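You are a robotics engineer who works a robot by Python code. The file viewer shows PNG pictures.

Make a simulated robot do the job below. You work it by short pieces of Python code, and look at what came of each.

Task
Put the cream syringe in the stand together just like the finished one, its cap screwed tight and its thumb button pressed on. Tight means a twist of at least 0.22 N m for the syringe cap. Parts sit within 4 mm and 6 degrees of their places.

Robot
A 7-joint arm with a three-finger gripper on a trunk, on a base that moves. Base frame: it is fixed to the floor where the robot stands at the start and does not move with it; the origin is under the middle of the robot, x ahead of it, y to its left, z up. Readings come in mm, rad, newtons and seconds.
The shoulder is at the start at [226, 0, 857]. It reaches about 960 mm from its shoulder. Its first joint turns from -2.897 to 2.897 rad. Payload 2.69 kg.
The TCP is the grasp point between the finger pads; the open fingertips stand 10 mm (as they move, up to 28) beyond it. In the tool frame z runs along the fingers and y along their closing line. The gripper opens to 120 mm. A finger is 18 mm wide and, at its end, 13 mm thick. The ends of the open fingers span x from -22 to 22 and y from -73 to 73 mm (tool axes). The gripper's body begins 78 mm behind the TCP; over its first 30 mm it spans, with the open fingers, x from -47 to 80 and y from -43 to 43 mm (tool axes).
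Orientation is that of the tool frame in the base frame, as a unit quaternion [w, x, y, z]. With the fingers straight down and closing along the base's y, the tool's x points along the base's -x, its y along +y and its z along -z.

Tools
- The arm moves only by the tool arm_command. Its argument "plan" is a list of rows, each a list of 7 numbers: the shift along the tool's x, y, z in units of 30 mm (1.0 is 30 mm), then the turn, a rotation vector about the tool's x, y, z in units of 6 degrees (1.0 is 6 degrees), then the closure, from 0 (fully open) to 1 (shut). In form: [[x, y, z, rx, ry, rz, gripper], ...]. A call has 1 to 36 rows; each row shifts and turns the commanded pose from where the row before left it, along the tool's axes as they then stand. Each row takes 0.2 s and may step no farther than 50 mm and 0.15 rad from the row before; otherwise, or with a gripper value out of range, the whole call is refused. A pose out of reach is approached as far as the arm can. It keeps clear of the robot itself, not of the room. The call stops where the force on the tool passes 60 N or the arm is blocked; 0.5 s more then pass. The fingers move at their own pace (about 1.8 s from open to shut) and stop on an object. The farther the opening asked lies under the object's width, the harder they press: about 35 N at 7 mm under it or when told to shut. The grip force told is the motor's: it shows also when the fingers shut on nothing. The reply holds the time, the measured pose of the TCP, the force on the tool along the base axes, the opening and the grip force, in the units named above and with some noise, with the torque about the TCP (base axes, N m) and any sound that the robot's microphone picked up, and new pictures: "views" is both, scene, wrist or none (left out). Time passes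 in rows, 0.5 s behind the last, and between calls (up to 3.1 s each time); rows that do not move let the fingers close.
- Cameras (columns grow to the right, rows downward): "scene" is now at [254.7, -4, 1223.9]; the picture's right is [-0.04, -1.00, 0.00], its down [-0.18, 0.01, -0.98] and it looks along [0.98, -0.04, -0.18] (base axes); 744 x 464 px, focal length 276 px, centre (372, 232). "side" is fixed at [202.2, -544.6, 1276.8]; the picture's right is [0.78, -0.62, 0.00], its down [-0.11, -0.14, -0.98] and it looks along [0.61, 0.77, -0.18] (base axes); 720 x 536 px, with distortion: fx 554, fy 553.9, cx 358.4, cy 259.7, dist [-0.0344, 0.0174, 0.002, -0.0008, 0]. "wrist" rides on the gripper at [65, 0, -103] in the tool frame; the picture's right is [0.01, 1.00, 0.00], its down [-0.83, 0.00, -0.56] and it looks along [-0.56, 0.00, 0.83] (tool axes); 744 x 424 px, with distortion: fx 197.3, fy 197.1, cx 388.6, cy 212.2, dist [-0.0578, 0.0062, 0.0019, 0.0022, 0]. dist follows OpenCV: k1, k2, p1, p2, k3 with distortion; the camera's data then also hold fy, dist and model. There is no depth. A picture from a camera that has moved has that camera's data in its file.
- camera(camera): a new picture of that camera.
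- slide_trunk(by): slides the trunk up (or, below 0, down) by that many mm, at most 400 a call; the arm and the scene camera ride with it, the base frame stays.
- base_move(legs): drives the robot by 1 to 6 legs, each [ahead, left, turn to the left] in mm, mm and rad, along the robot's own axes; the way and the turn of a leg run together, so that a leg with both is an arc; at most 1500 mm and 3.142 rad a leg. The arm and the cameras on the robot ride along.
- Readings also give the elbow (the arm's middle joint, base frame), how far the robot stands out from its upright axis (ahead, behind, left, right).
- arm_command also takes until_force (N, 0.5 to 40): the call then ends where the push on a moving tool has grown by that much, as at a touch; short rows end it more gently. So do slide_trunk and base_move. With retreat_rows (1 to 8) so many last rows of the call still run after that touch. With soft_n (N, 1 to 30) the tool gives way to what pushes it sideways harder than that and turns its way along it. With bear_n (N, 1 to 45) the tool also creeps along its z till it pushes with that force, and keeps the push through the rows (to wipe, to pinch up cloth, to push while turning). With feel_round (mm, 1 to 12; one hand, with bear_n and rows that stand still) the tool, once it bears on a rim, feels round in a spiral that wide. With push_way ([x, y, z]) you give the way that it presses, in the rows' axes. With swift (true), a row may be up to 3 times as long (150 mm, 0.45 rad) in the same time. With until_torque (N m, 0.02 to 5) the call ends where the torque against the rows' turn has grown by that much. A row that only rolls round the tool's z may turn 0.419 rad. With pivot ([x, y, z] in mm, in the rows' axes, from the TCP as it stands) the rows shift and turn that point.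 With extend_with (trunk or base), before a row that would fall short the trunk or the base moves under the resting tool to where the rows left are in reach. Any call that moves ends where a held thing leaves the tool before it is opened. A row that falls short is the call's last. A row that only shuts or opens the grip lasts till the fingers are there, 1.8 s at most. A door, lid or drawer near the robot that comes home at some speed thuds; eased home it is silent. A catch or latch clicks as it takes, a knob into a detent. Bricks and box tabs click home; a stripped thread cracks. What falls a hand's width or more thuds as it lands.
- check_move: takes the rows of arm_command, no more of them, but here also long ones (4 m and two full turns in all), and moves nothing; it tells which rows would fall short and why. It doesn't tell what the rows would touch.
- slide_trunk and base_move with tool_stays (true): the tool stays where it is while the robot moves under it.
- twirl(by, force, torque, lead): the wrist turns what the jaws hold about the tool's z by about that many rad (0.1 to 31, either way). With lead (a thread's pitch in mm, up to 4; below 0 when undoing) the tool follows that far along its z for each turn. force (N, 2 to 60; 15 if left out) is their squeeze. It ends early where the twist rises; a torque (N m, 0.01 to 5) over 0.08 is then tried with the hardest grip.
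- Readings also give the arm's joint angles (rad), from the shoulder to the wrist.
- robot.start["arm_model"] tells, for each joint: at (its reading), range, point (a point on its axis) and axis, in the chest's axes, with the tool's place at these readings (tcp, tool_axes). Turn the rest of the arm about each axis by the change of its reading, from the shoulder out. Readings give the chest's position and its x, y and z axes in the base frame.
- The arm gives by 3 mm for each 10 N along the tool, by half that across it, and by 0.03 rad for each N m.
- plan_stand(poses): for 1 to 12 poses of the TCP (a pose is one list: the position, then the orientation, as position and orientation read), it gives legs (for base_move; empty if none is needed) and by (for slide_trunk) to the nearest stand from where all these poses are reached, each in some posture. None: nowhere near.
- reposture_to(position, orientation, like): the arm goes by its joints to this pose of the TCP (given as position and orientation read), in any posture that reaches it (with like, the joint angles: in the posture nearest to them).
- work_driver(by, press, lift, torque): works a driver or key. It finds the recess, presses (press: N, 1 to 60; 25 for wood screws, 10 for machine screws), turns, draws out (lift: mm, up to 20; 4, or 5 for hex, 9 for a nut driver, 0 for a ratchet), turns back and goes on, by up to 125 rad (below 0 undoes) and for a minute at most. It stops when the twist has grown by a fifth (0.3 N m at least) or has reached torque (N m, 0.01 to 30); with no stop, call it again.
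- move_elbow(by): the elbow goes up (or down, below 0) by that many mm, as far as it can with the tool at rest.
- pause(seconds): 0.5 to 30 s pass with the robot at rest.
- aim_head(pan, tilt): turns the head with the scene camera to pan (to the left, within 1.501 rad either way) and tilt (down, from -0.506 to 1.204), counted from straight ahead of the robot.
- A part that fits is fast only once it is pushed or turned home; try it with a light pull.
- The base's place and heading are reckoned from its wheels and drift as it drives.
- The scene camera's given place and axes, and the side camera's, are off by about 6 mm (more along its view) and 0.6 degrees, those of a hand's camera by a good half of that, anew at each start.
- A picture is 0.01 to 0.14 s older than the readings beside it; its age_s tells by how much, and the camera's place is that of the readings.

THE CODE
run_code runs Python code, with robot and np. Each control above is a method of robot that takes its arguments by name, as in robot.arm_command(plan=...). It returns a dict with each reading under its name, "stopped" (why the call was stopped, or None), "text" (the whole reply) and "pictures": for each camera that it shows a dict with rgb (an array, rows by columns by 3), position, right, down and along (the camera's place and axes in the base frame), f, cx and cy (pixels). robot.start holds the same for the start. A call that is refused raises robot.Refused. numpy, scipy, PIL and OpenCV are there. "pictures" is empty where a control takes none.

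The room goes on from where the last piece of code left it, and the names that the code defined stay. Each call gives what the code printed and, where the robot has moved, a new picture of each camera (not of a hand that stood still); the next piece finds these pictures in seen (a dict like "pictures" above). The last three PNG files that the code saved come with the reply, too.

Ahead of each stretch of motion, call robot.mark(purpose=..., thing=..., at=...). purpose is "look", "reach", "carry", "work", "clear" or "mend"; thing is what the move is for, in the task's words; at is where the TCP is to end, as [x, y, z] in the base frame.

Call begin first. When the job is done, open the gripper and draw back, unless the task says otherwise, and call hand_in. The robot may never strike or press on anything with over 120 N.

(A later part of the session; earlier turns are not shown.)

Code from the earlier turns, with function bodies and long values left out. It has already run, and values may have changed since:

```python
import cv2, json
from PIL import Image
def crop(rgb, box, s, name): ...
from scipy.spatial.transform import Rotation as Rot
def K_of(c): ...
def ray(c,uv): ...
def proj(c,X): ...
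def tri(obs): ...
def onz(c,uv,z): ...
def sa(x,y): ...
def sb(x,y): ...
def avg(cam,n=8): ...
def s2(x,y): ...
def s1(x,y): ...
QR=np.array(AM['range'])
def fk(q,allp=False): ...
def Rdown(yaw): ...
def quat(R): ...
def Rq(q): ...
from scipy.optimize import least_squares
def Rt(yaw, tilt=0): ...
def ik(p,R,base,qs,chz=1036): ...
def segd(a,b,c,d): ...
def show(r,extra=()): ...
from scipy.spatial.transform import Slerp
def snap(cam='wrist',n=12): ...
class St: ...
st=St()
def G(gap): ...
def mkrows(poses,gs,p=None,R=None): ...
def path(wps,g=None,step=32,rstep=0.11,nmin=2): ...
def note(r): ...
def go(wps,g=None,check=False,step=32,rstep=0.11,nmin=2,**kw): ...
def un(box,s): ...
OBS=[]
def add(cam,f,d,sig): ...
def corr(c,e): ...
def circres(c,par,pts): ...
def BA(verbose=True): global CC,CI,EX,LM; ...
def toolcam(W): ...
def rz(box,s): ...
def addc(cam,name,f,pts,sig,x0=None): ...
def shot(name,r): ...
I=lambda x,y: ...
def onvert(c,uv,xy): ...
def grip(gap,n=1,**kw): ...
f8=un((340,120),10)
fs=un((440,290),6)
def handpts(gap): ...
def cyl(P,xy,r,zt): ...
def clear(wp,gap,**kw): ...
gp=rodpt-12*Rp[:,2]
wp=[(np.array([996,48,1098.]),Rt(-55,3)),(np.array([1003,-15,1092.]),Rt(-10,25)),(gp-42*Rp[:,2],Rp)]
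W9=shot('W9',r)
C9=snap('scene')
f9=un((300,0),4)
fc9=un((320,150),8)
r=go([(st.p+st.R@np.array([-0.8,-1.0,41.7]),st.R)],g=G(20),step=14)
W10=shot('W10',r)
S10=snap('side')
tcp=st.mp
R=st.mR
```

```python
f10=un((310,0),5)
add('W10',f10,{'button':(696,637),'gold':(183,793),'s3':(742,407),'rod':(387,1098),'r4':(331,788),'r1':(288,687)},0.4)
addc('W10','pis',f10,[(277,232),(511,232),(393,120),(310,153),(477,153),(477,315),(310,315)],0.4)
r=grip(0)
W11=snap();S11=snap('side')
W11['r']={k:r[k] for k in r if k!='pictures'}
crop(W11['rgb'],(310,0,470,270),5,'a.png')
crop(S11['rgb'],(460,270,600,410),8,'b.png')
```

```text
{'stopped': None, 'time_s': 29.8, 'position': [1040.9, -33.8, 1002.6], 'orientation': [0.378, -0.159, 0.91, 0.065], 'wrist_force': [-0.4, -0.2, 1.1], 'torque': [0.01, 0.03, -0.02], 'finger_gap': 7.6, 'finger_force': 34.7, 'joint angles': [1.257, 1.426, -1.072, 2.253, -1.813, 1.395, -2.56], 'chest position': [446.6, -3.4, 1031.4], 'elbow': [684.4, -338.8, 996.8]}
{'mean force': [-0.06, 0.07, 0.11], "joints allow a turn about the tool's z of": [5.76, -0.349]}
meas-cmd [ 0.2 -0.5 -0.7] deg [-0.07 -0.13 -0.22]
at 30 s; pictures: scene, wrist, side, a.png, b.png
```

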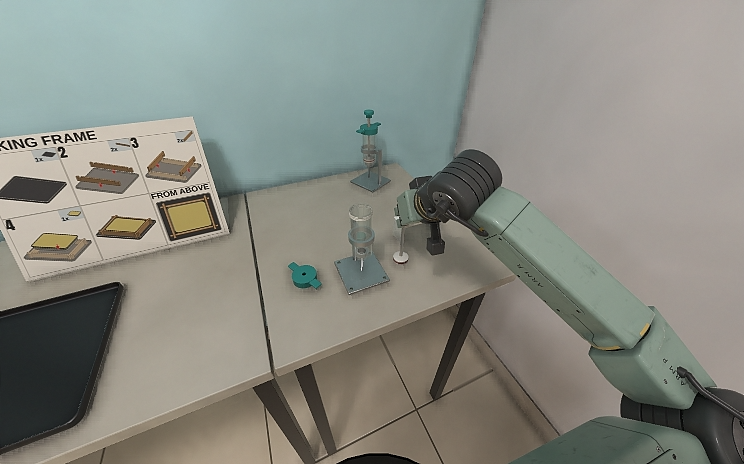

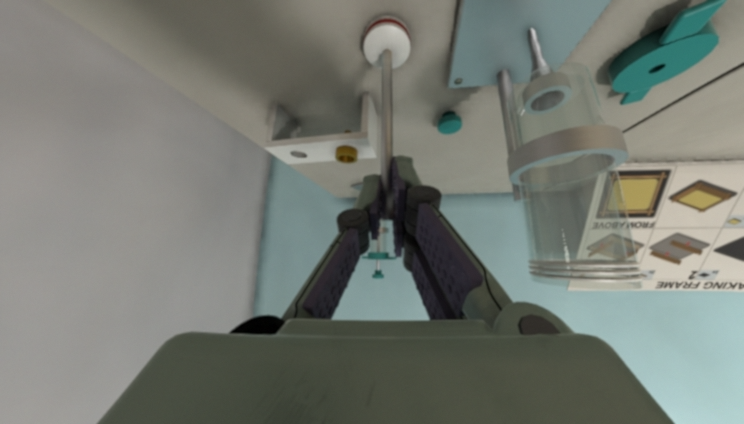

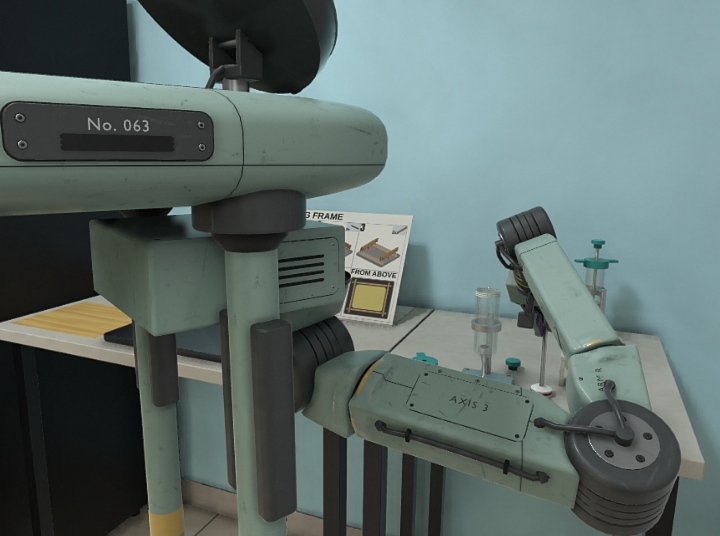

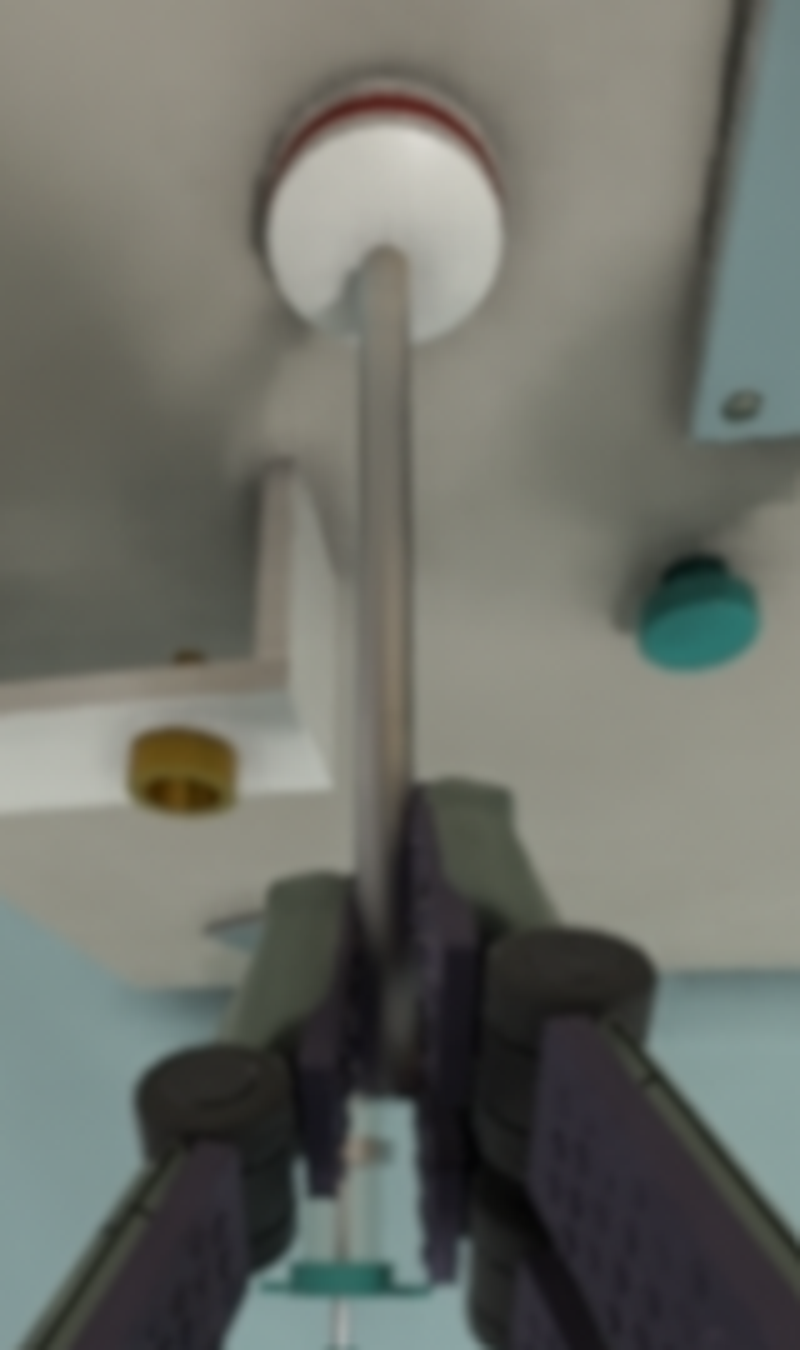

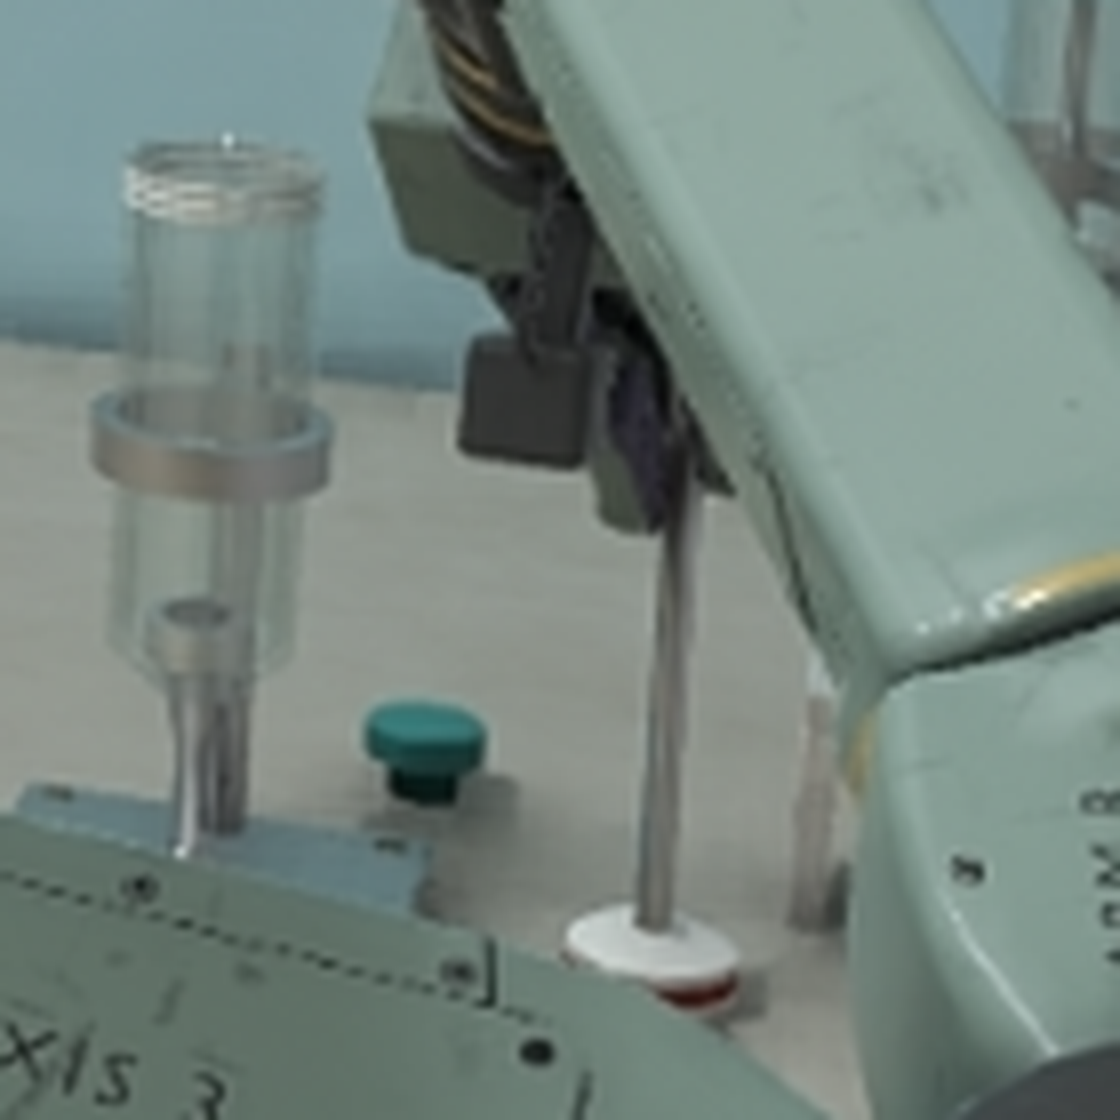

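```python
BA(False);print(CI,LM['rod'],LM['noztop'])
p=st.p.copy();pgrab=p.copy()
wp=[(p+[0,0,35],st.R),(p+[-8,13,150],st.R),(p+[-26,43,197],st.R),(p+[-54.2,88.3,192],st.R)]
go(wp,check=True,step=24)
robot.mark(purpose='carry',thing='plunger into the syringe barrel',at=[986,55,1082])
r=go(wp,step=24)
W12=shot('W12',r);C12=snap('scene');S12=snap('side')
crop(W12['rgb'],(335,0,440,100),10,'a.png')
crop(C12['rgb'],(325,160,395,280),10,'b.png')
crop(S12['rgb'],(440,220,540,350),9,'c.png')
```

```text
{'mouth': array([ 993.525,   56.558, 1043.321,   20.922]), 'pis': array([1047.217,  -31.229,  873.713,   18.768]), 'ring': array([994.273,  55.964, 984.446,  26.58 ])} [1047.843  -30.289 1009.438] [993.725  55.585 937.447]
14 every row is in reach
{'stopped': None, 'time_s': 33.1, 'position': [983.9, 52.8, 1191.9], 'orientation': [0.378, -0.16, 0.91, 0.065], 'wrist_force': [0.3, -0.1, 0.3], 'torque': [0.04, -0.01, -0.01], 'finger_gap': 7.6, 'finger_force': 34.9, 'joint angles': [1.059, 1.869, -0.733, 2.054, -1.456, 1.574, -2.337], 'chest position': [446.3, -3.7, 1029.8], 'elbow': [730.0, -286.7, 1161.2]}
{"joints allow a turn about the tool's z of": [4.014, -0.524]}
meas-cmd [-2.6 -2.2 -3.4] deg [-0.11 -0.13 -0.12]
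at 33 s; pictures: scene, wrist, side, a.png, b.png, c.png
```

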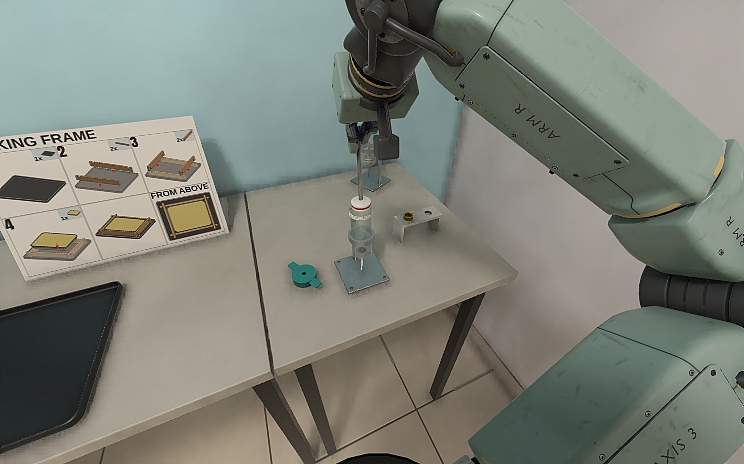

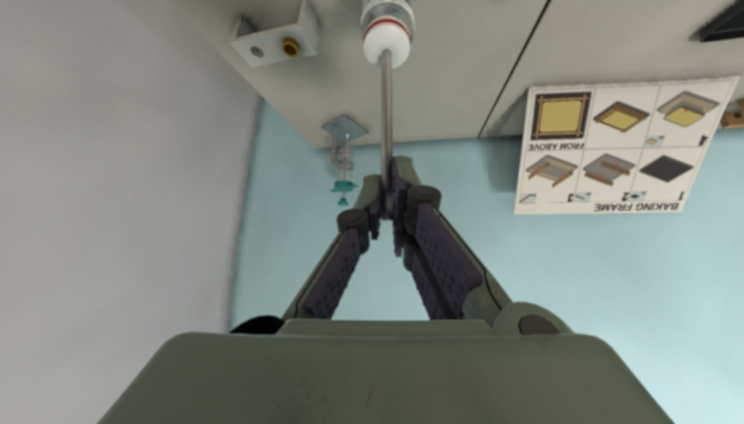

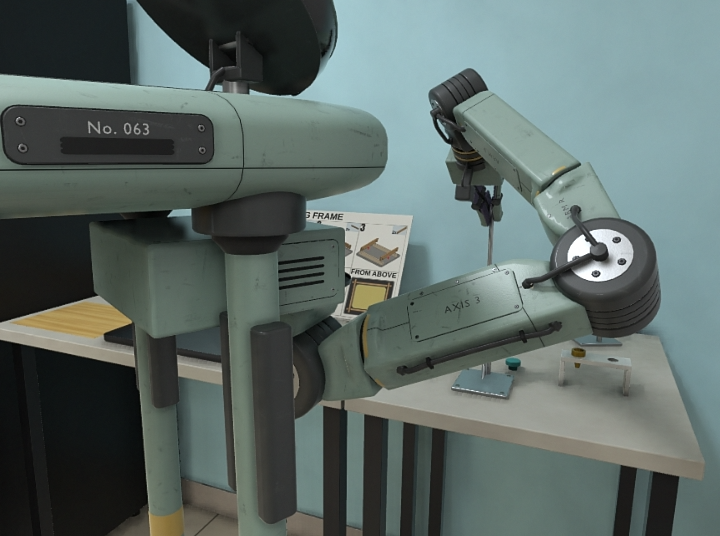

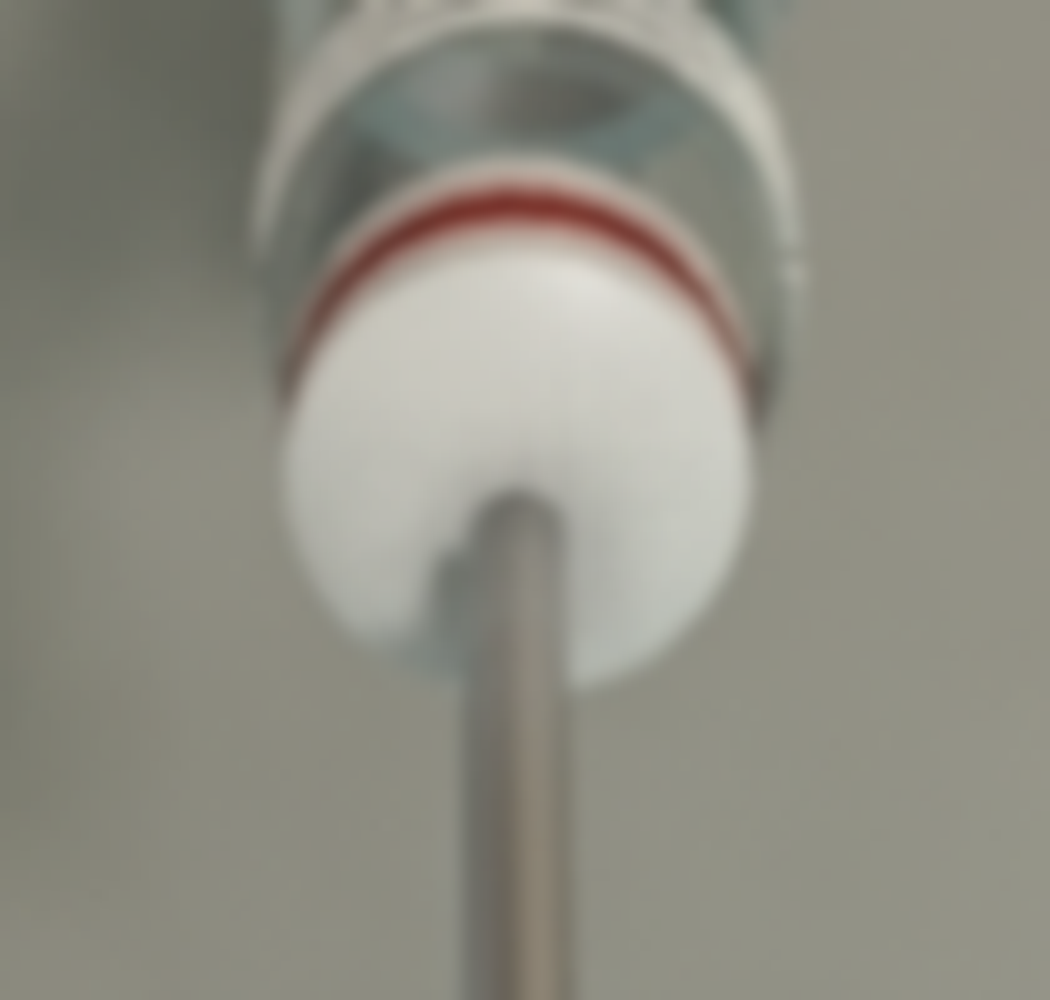

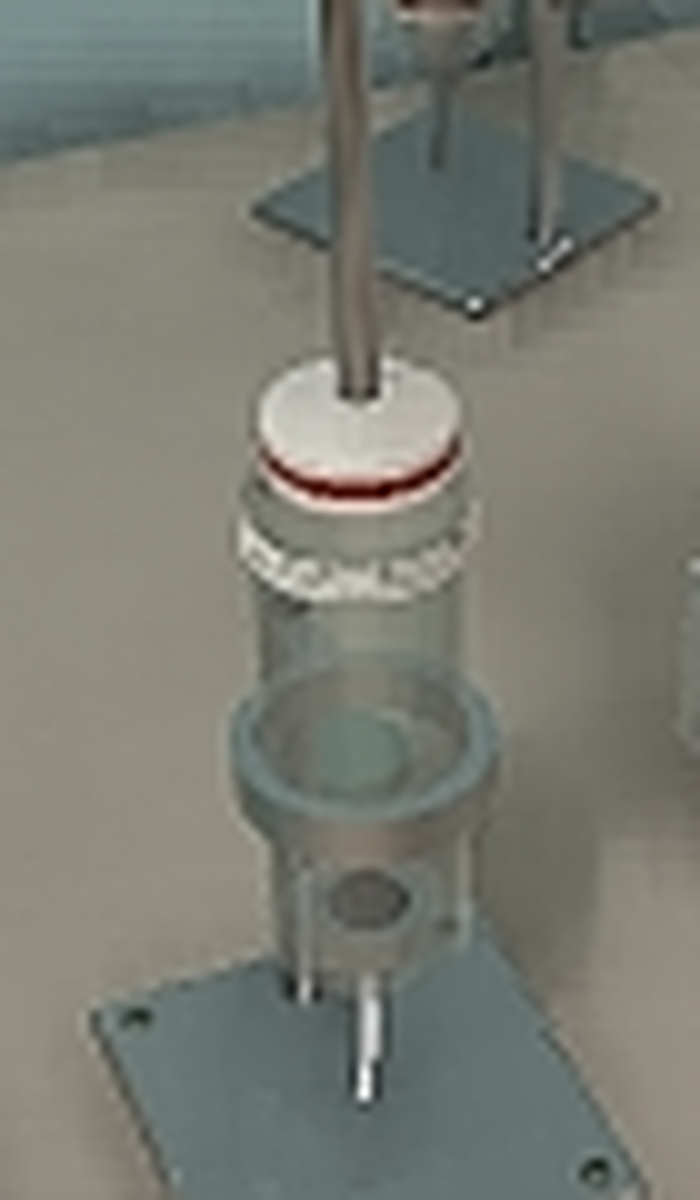

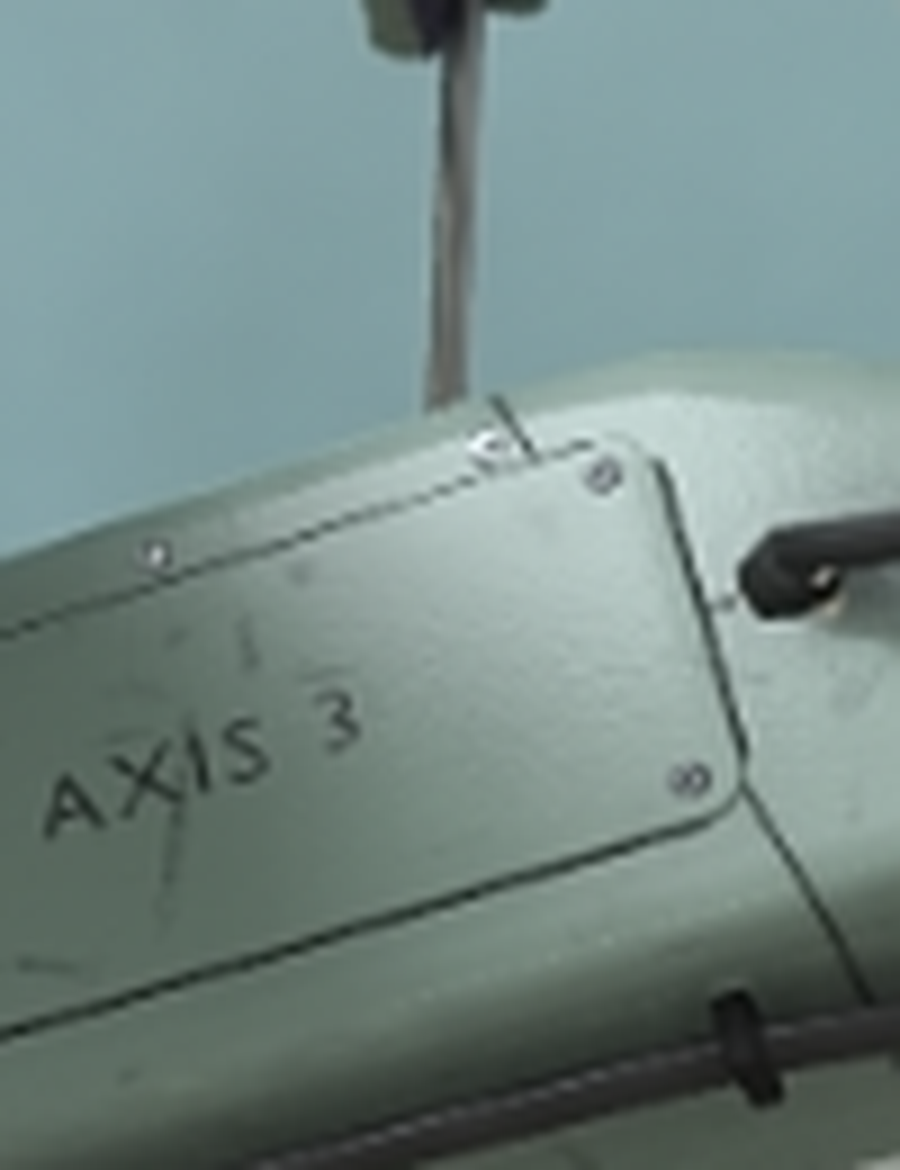

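```python
def fitc(c,f,pts,z,r=None):
    P=np.array([onz(c,f(*p),z) for p in pts])[:,:2]
    x0=np.r_[P.mean(0),20.]
    s=least_squares(lambda x:np.r_[np.linalg.norm(P-x[:2],axis=1)-x[2],0 if r is None else 10*(x[2]-r)],x0)
    return s.x.round(2),np.abs(s.fun).max().round(2)
def overlay(c,box,s,circs,name,pts=()):
    im=Image.fromarray(c['rgb']).crop(box);im=np.array(im.resize((im.width*s,im.height*s),Image.BICUBIC))
    t=np.linspace(0,2*np.pi,49)
    for (x,y,z,r_),col in circs:
        for u in rz(box,s)(proj(c,np.stack([x+r_*np.cos(t),y+r_*np.sin(t),z+0*t],1))): cv2.circle(im,(int(round(u[0])),int(round(u[1]))),2,col,-1)
    for X,col in pts:
        u=rz(box,s)(proj(c,X))[0];cv2.drawMarker(im,(int(round(u[0])),int(round(u[1]))),col,cv2.MARKER_CROSS,14,1)
    Image.fromarray(im).save(name)
w=corr(W12,EX['w']);f12=un((335,0),10)
print('W pis',fitc(w,f12,[(285,470),(752,470),(518,240),(352,305),(685,305),(685,630),(352,630)],1063))
print('W mouth',fitc(w,f12,[(528,30),(262,270),(792,270),(345,95),(712,95),(775,400),(280,400)],1043.3))
c=corr(C12,EX['c']);fc=un((325,160),10)
print('C pis',fitc(c,fc,[(257,412),(461,412),(359,470),(287,455),(431,455),(290,370),(428,370)],1063))
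print('C ring',fitc(c,fc,[(232,742),(500,742),(366,822),(272,798),(460,798)],984.4))
print('S rod',onvert(CC['S'],un((440,220),9)(446,405),(993.6,56.3)),onvert(CC['S'],un((440,220),9)(462,70),(993.6,56.3)))
overlay(w,(335,0,440,100),10,[((993.6,56.3,1043.3,20.9),(255,0,0)),((993.6,56.3,1063,18.77),(0,0,255))],'a.png')
overlay(c,(325,180,395,260),12,[((993.6,56.3,1043.3,20.9),(255,0,0)),((993.6,56.3,1063,18.77),(0,0,255)),((993.6,56.3,984.4,26.6),(0,255,0))],'b.png')
```

```text
W pis (array([993.15,  54.98,  18.72]), np.float64(0.26))
W mouth (array([994.41,  55.95,  21.99]), np.float64(0.35))
C pis (array([993.16,  55.64,  18.83]), np.float64(0.33))
C ring (array([994.89,  55.5 ,  27.15]), np.float64(0.22))
S rod [ 993.769   56.078 1090.319] [ 993.451   56.495 1156.79 ]
at 33 s; pictures: a.png, b.png
```

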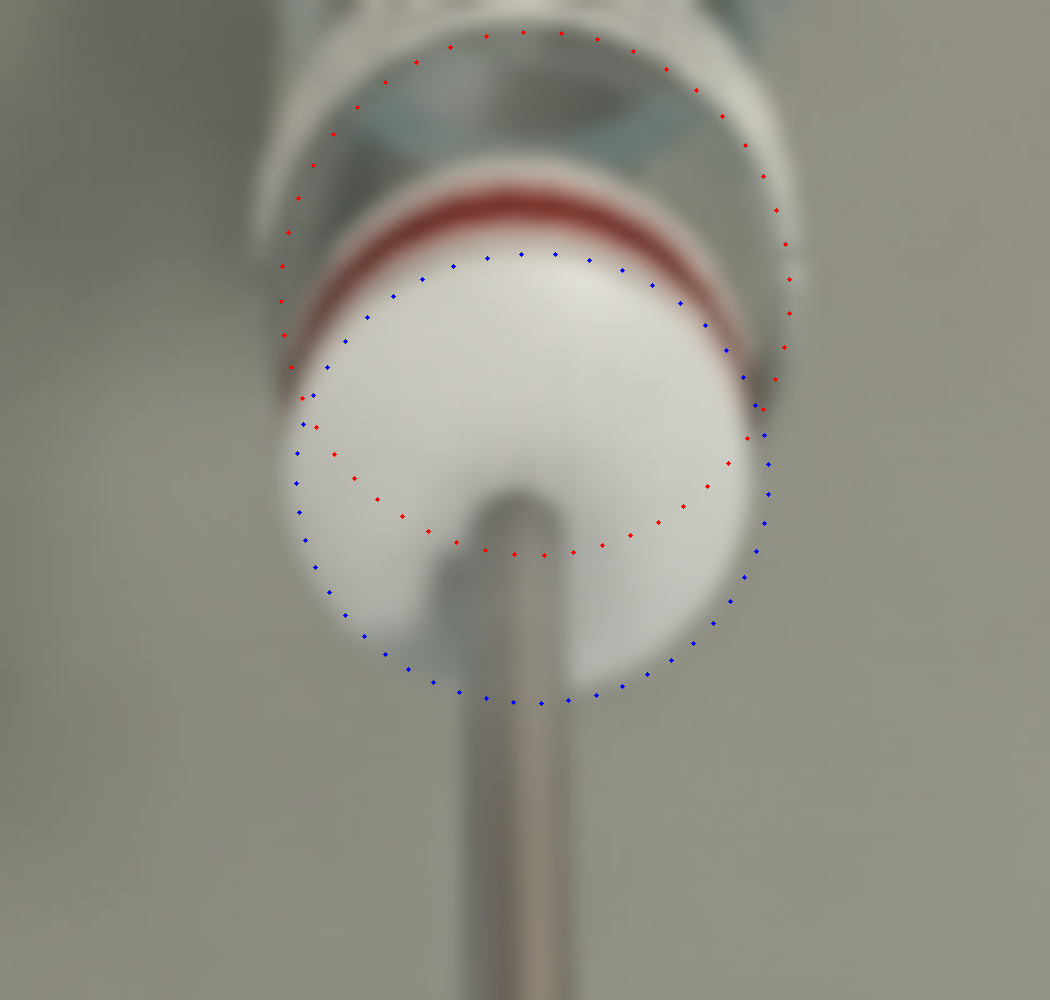

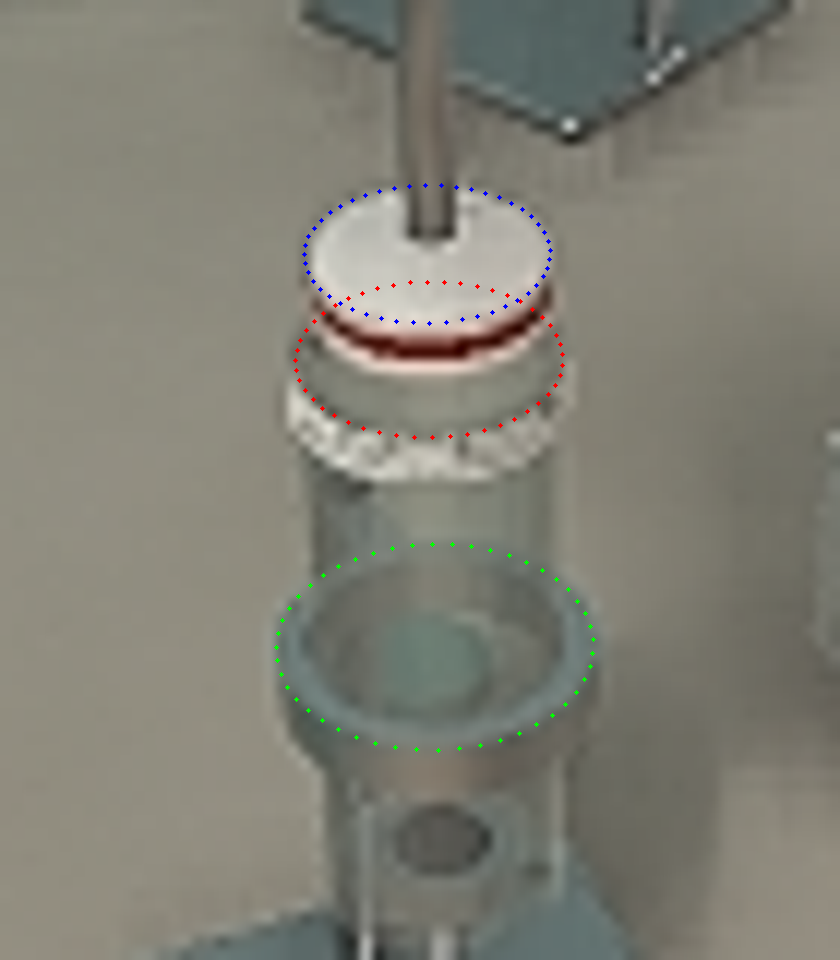

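```python
def steps(ds,g=None,**kw):
    ps=st.p+np.cumsum(np.array(ds,float),0);poses=[(p,st.R) for p in ps];gs=[st.g if g is None else g]*len(ps)
    off=st.p-st.mp
    r=robot.arm_command(plan=mkrows(poses,gs),**kw);st.g=gs[-1]
    st.p=np.array(r['position']) if r['stopped'] else ps[-1]
    note(r);return r
ds=[[1.3,0.6,-3]]+[[0,0,-2]]*6+[[0,0,-5]]*18+[[0,0,-2.5]]*2
r=steps(ds,until_force=4)
W13=shot('W13',r);C13=snap('scene');S13=snap('side')
crop(W13['rgb'],(310,0,470,270),5,'a.png')
crop(C13['rgb'],(325,160,395,280),10,'b.png')
```

```text
{'stopped': None, 'time_s': 38.8, 'position': [987.3, 55.4, 1084.2], 'orientation': [0.378, -0.159, 0.91, 0.065], 'wrist_force': [-0.8, -0.2, 0.5], 'torque': [0.01, 0.11, 0.0], 'finger_gap': 7.6, 'finger_force': 35.0, 'joint angles': [1.112, 1.698, -0.904, 2.297, -1.634, 1.475, -2.25], 'chest position': [446.0, -3.7, 1031.7], 'elbow': [725.3, -312.0, 1098.3]}
{"joints allow a turn about the tool's z of": [5.236, -0.698]}
meas-cmd [-0.5 -0.2 -1.1] deg [-0.07 -0.13 -0.22]
at 39 s; pictures: scene, wrist, side, a.png, b.png
```

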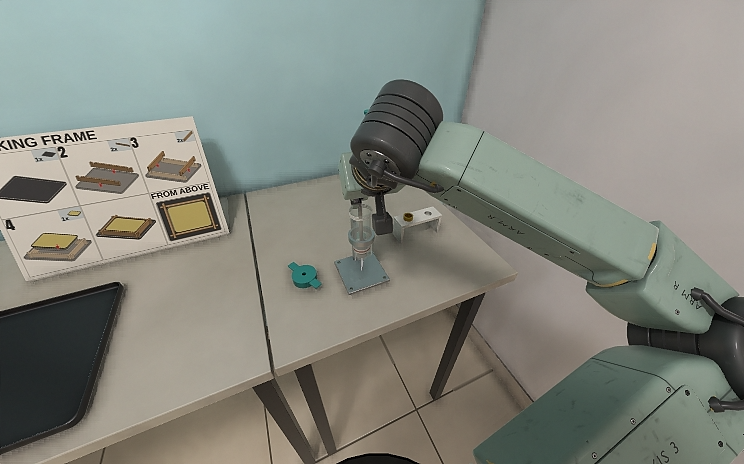

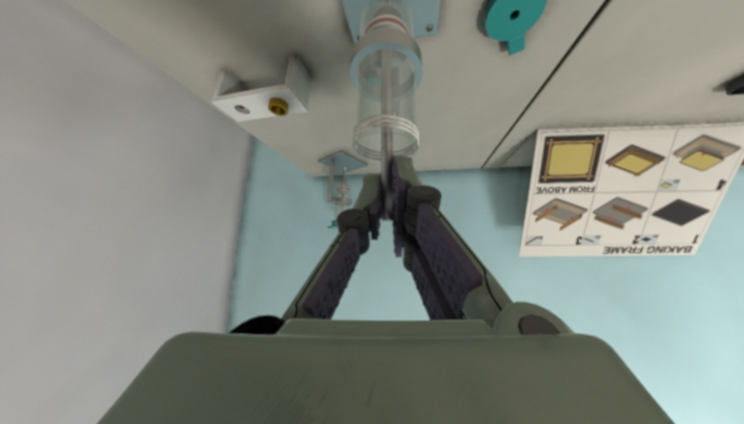

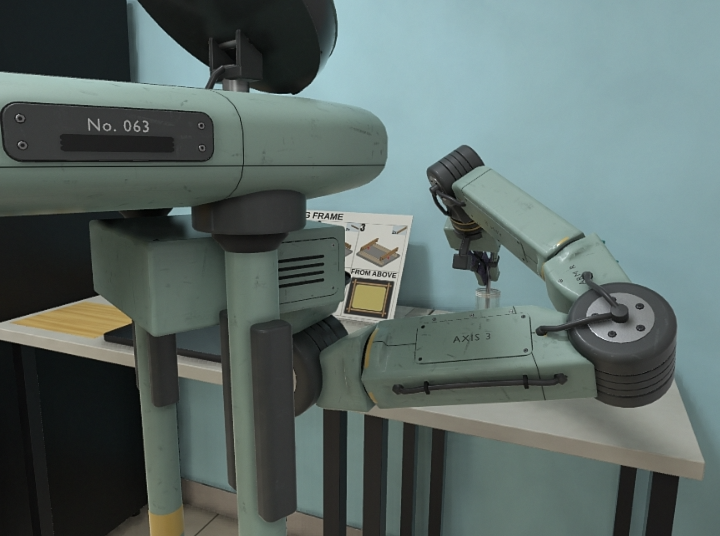

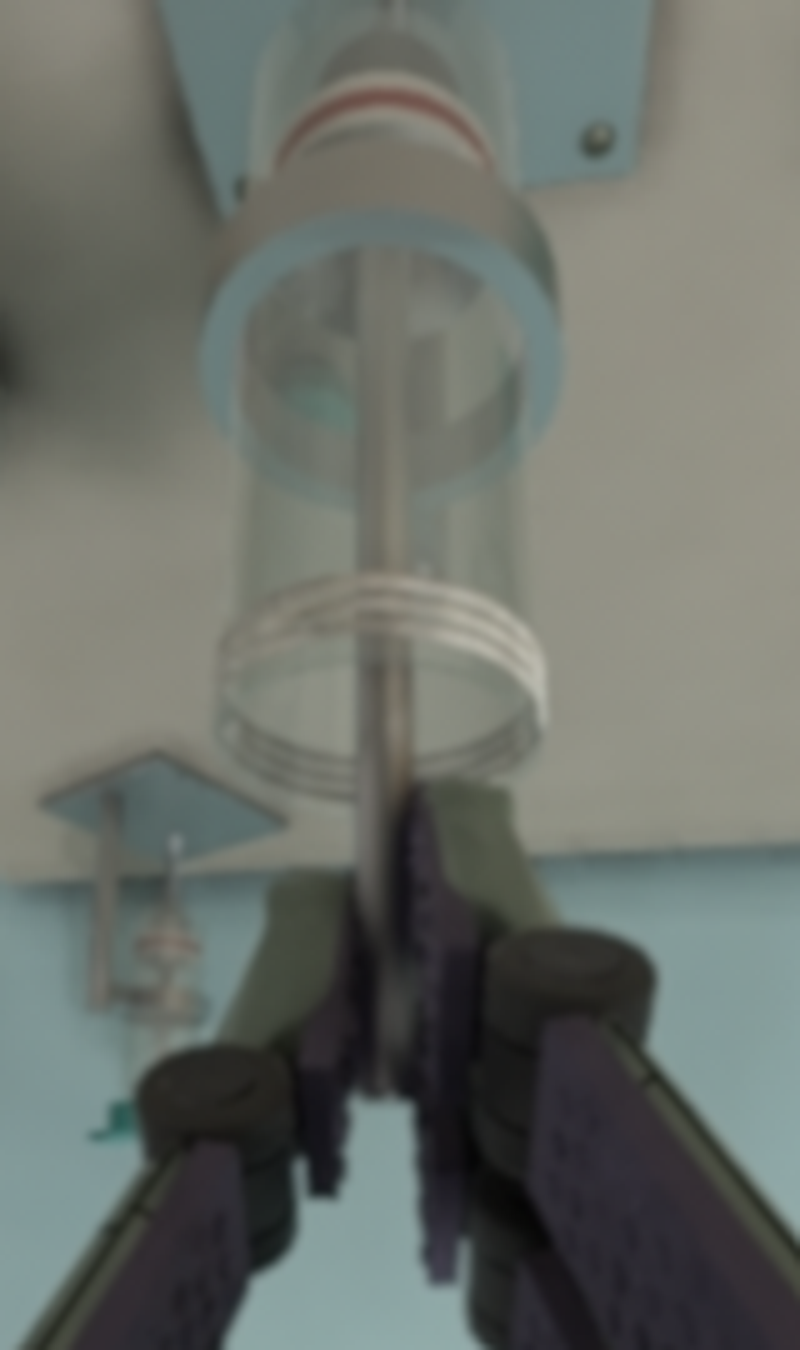

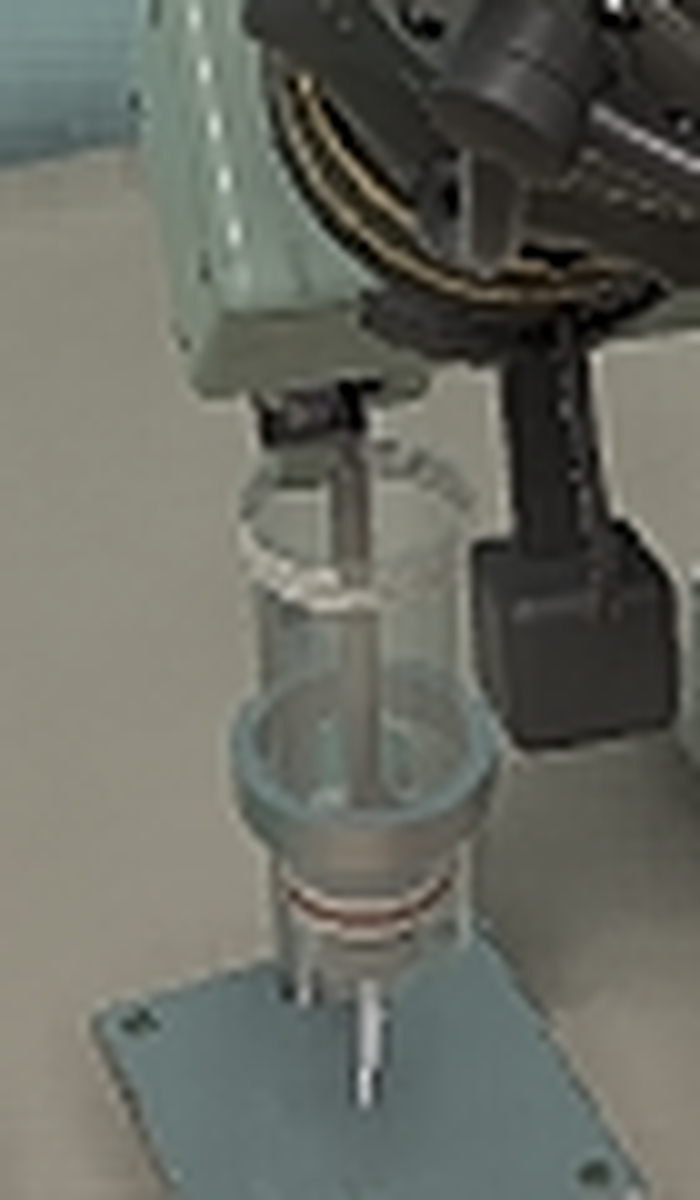

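```python
r=steps([[-0.7,-0.8,-1.5]]+[[0,0,-1.2]]*5,until_force=2.5)
W14=shot('W14',r);C14=snap('scene');S14=snap('side')
crop(W14['rgb'],(310,0,470,270),5,'a.png')
crop(S14['rgb'],(440,240,540,320),10,'b.png')
```

```text
{'stopped': "stopped in row 6: the force on the tool changed by as much as was asked; the commanded pose now lies on the row's line, as far along as the tool got", 'time_s': 40.7, 'position': [986.3, 56.0, 1077.4], 'orientation': [0.378, -0.159, 0.91, 0.065], 'wrist_force': [-0.2, -0.4, 0.0], 'torque': [0.0, 0.0, 0.0], 'finger_gap': 7.6, 'finger_force': 35.3, 'joint angles': [1.119, 1.688, -0.915, 2.313, -1.646, 1.468, -2.246], 'chest position': [446.0, -3.7, 1031.7], 'elbow': [725.5, -310.9, 1094.8]}
{"joints allow a turn about the tool's z of": [5.236, -0.698], 'stopped in row 6': "the force on the tool changed by as much as was asked; the commanded pose now lies on the row's line, as far along as the tool got"}
meas-cmd [0. 0. 0.] deg [-0.07 -0.13 -0.22]
at 41 s; pictures: scene, wrist, side, a.png, b.png
```

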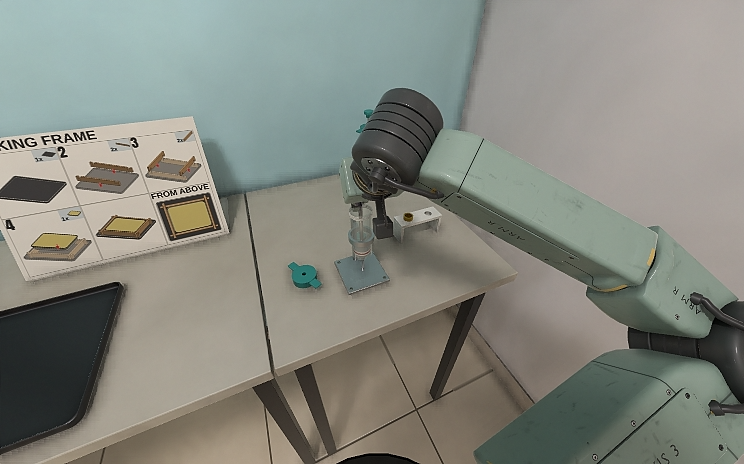

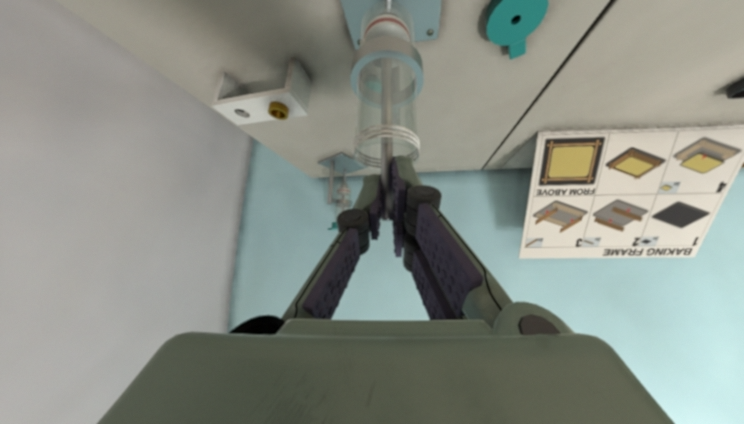

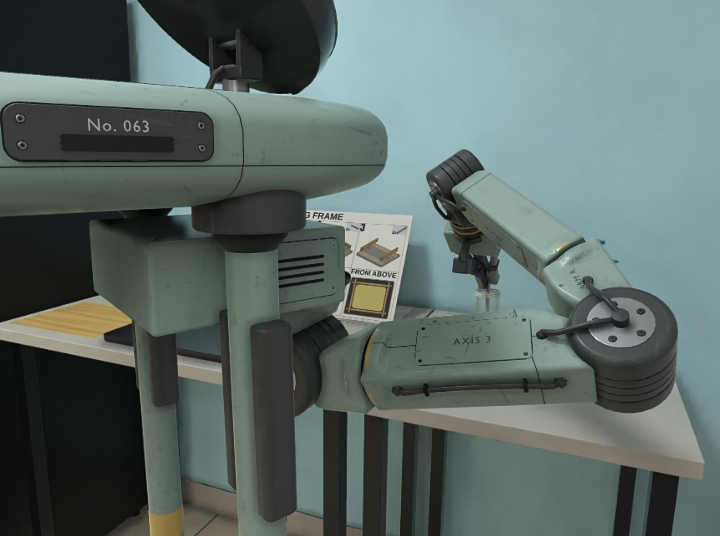

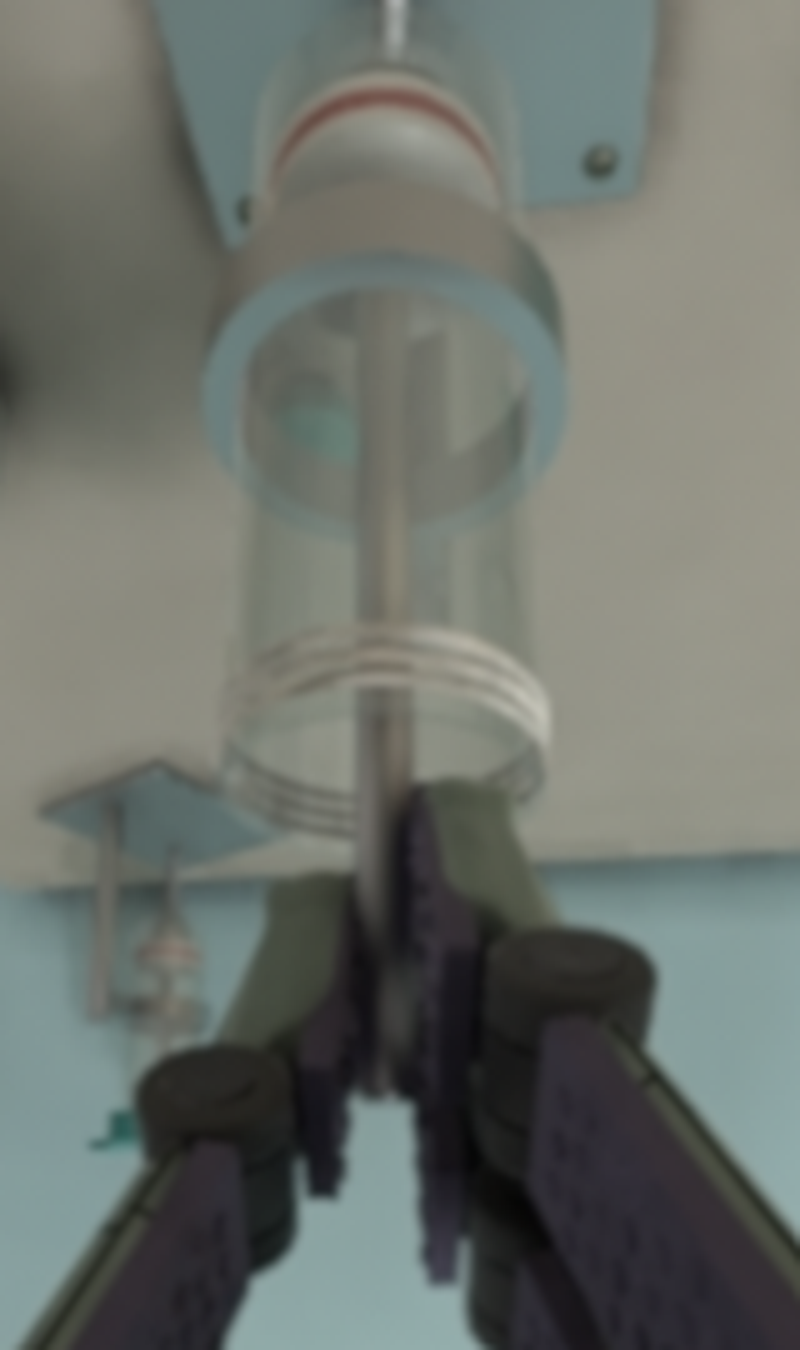

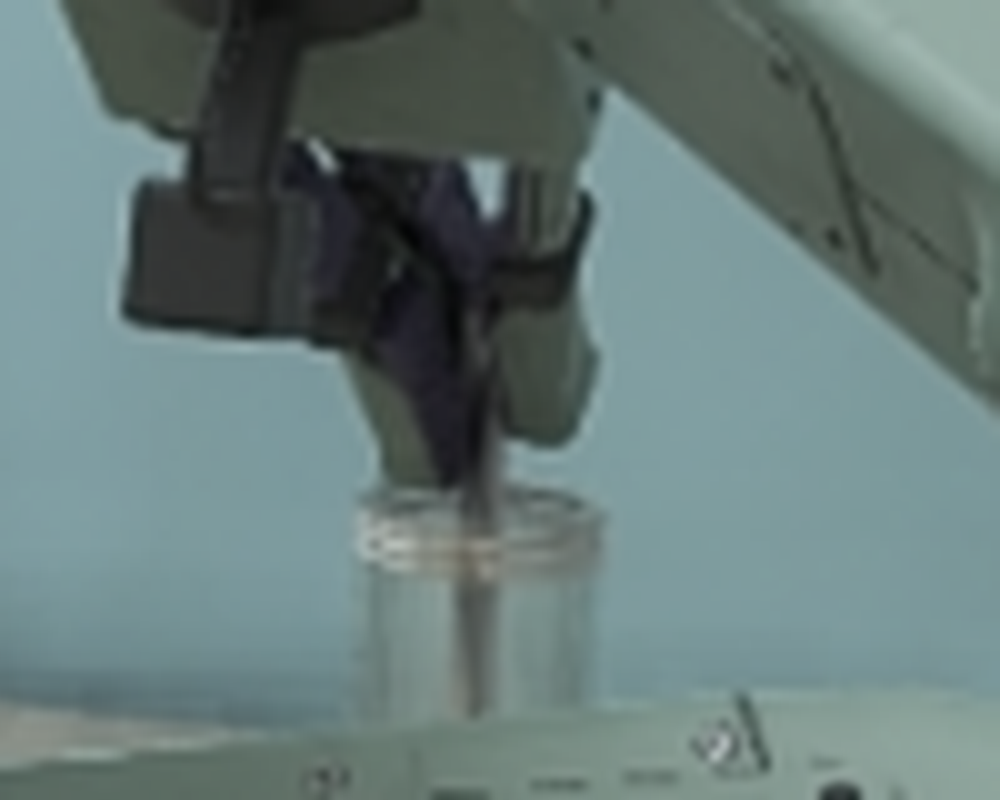

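```python
RB=Rot.from_euler('z',-0.0099).as_matrix()
def fkw(q,ch=None):
    ch=np.array(st.r['chest position']) if ch is None else ch
    p,R,ps=fk(q,True);return RB@p+ch,RB@R,ps@RB.T+ch
def dls(q,poses):
    out=[];q=q.copy()
    for p,R in poses:
        for it in range(4):
            a,b,_=fkw(q);e=np.r_[(p-a)/1000,Rot.from_matrix(R@b.T).as_rotvec()];J=np.zeros((6,7))
            for j in range(7):
                d=q.copy();d[j]+=1e-5;a2,b2,_=fkw(d);J[:,j]=np.r_[(a2-a)/1000,Rot.from_matrix(b2@b.T).as_rotvec()]/1e-5
            q=np.clip(q+np.linalg.pinv(J)@e,QR[:,0],QR[:,1])
        out.append(q.copy())
    return out
def armclear(q):
    _,_,ps=fkw(q);u=(ps[4]-ps[5]);u/=np.linalg.norm(u)
    A=ps[5]+u*np.linspace(0,360,40)[:,None]
    return int(cyl(A,(993.6,56.3),4,1086)),int(cyl(A,(993.6,56.3),23,1044))
# validate on earlier moves
for i in range(1,len(st.log)):
    a,b=st.log[i-1],st.log[i];n=12
    poses=list(zip(np.linspace(a[0],b[0],n+1)[1:],Slerp([0,1],Rot.from_matrix([a[1],b[1]]))(np.linspace(0,1,n+1)[1:]).as_matrix()))
    q=dls(np.array(a[2]['joint angles']),poses)[-1]
    print(i,fkw(q)[2][3].round(),b[2]['elbow'],(fkw(np.array(b[2]['joint angles']),np.array(b[2]['chest position']))[0]-b[2]['position']).round(1))
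st.p=np.array([987.1,54.8,1078.2])
wp=[(st.p-45*st.R[:,2],st.R),(np.array([945,120,1090.]),Rt(35,22)),(np.array([966,180,1000.]),Rt(52,3)),(np.array([969.6,183.4,890.]),Rt(55))]
poses,_=path(wp);qs=dls(st.q,poses)
for q in qs[::2]+[qs[-1]]: print(q,fkw(q)[2][3].round(),armclear(q))
```

```text
1 [ 834. -204. 1121.] [831.9, -203.6, 1131.8] [-0.7 -0.7  0. ]
2 [ 832. -211. 1112.] [832.8, -212.6, 1112.8] [-0.2  0.1  0.1]
3 [ 832. -211. 1112.] [832.8, -212.6, 1112.8] [-0.1  0.2 -0. ]
4 [ 787. -197. 1220.] [786.8, -201.0, 1222.5] [ 0.2 -0.1 -1.8]
5 [ 790. -219. 1191.] [794.6, -217.0, 1187.8] [0.4 1.2 0.5]
6 [ 791. -219. 1191.] [794.6, -217.0, 1187.8] [0.4 1.2 0.5]
7 [ 659. -348. 1024.] [666.9, -345.8, 1008.3] [ 0.4  0.2 -0.2]
8 [ 684. -337.  997.] [684.4, -338.8, 996.8] [-0.8  0.5 -1.3]
9 [ 684. -337.  997.] [684.4, -338.8, 996.8] [-0.7  0.6 -1.1]
10 [ 738. -285. 1156.] [730.0, -286.7, 1161.2] [1.1 1.2 1.1]
11 [ 724. -312. 1101.] [725.3, -312.0, 1098.3] [-0.2 -0.6  1. ]
12 [ 724. -313. 1094.] [725.5, -310.9, 1094.8] [-0.3 -1.6  1.3]
[ 1.135  1.697 -0.869  2.312 -1.6    1.487 -2.257] [ 717. -316. 1100.] (249, 268)
[ 1.152  1.72  -0.794  2.302 -1.507  1.53  -2.277] [ 709. -318. 1110.] (277, 296)
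[ 1.067  1.781 -0.822  2.208 -1.38   1.589 -2.353] [ 733. -298. 1130.] (271, 292)
[ 0.919  1.855 -0.906  2.09  -1.272  1.642 -2.406] [ 772. -260. 1153.] (249, 273)
[ 0.762  1.89  -1.03   1.974 -1.216  1.693 -2.511] [ 808. -217. 1162.] (211, 238)
[ 0.607  1.871 -1.193  1.871 -1.222  1.727 -2.643] [ 842. -175. 1151.] (154, 184)
[ 0.558  1.821 -1.295  1.864 -1.263  1.72  -2.707] [ 856. -163. 1130.] (110, 142)
[ 0.55   1.767 -1.375  1.895 -1.327  1.676 -2.718] [ 862. -162. 1109.] (75, 104)
[ 0.544  1.727 -1.436  1.912 -1.378  1.644 -2.726] [ 866. -162. 1092.] (53, 76)
[ 0.544  1.727 -1.436  1.912 -1.378  1.644 -2.726] [ 866. -162. 1092.] (53, 76)
at 41 s; pictures: none, as the robot has not moved
```

```python
def ikz(p,R,ez,qs):
    def f(q):
        a,b,ps=fkw(q);return np.r_[a-p,300*Rot.from_matrix(b@R.T).as_rotvec(),0.3*(ps[3,2]-ez)]
    return least_squares(f,qs,bounds=(QR[:,0],QR[:,1])).x
pret=st.p-48*st.R[:,2]
qa=dls(st.q,path([(pret,st.R)])[0])[-1]
Rc=Rt(53);pc=np.array([969.6,183.4,945.])
OB={'barrel':((993.6,56.3),27,1044),'rod':((993.6,56.3),4,1086),'post':((1035,79),10,986)}
for ez in (1170,1200):
    qb=ikz(pc,Rc,ez,qs[-1]);print(ez,qb)
    for s in np.linspace(0,1,11):
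        q=qa+(qb-qa)*s;p,R,ps=fkw(q)
        print('  ',p.round(),armclear(q),[int(cyl(handpts(80)@R.T+p,*o)) for o in OB.values()])
    qc=dls(qb,[(pc-[0,0,55*s],Rc) for s in np.linspace(0,1,5)])[-1];print('grasp',qc,armclear(qc))
    ps_=[(pc+[0,0,z],Rc) for z in np.linspace(-55,170,8)]+[(np.array([993.6,56.3,1125.])*s+(1-s)*(pc+[0,0,170]),Rt(53-13*s)) for s in np.linspace(0,1,6)]
    qd=dls(qc,ps_)[-1];print('above',qd)
```

```text
1170 [ 0.564  1.954 -1.46   1.861 -1.173  1.562 -2.76 ]
   [ 955.   43. 1112.] (279, 297) [44, 40, 122]
   [ 962.   62. 1093.] (256, 277) [23, 18, 101]
   [ 966.   79. 1074.] (234, 256) [4, 2, 76]
   [ 969.   96. 1055.] (212, 236) [-14, -3, 53]
   [ 971.  112. 1037.] (192, 218) [-16, -1, 32]
   [ 972.  127. 1019.] (173, 200) [-13, 4, 17]
   [ 972.  140. 1002.] (156, 185) [-3, 14, 22]
   [972. 153. 986.] (141, 171) [10, 30, 27]
   [971. 164. 971.] (127, 159) [14, 37, 33]
   [970. 174. 958.] (117, 149) [22, 44, 42]
   [970. 183. 945.] (108, 141) [33, 56, 51]
grasp [ 0.557  1.893 -1.551  1.912 -1.26   1.483 -2.732] (69, 96)
above [ 0.809  2.123 -1.201  1.572 -0.986  1.882 -2.886]
1200 [ 0.572  2.053 -1.531  1.861 -1.096  1.472 -2.802]
   [ 955.   43. 1112.] (279, 297) [44, 40, 122]
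   [ 961.   64. 1091.] (255, 276) [22, 15, 99]
   [ 964.   84. 1071.] (232, 255) [1, -1, 73]
   [ 967.  102. 1051.] (210, 235) [-18, -2, 50]
   [ 968.  118. 1032.] (190, 216) [-13, 0, 29]
   [ 968.  132. 1014.] (172, 200) [-9, 10, 20]
   [968. 145. 998.] (156, 185) [1, 21, 29]
   [968. 157. 982.] (143, 173) [14, 36, 31]
   [968. 167. 968.] (132, 163) [17, 40, 37]
   [968. 176. 956.] (124, 156) [24, 47, 44]
   [970. 183. 945.] (119, 151) [33, 56, 51]
grasp [ 0.556  1.994 -1.623  1.912 -1.184  1.387 -2.767] (80, 105)
above [ 0.818  2.143 -1.217  1.572 -0.969  1.865 -2.898]
at 41 s; pictures: none, as the robot has not moved
```

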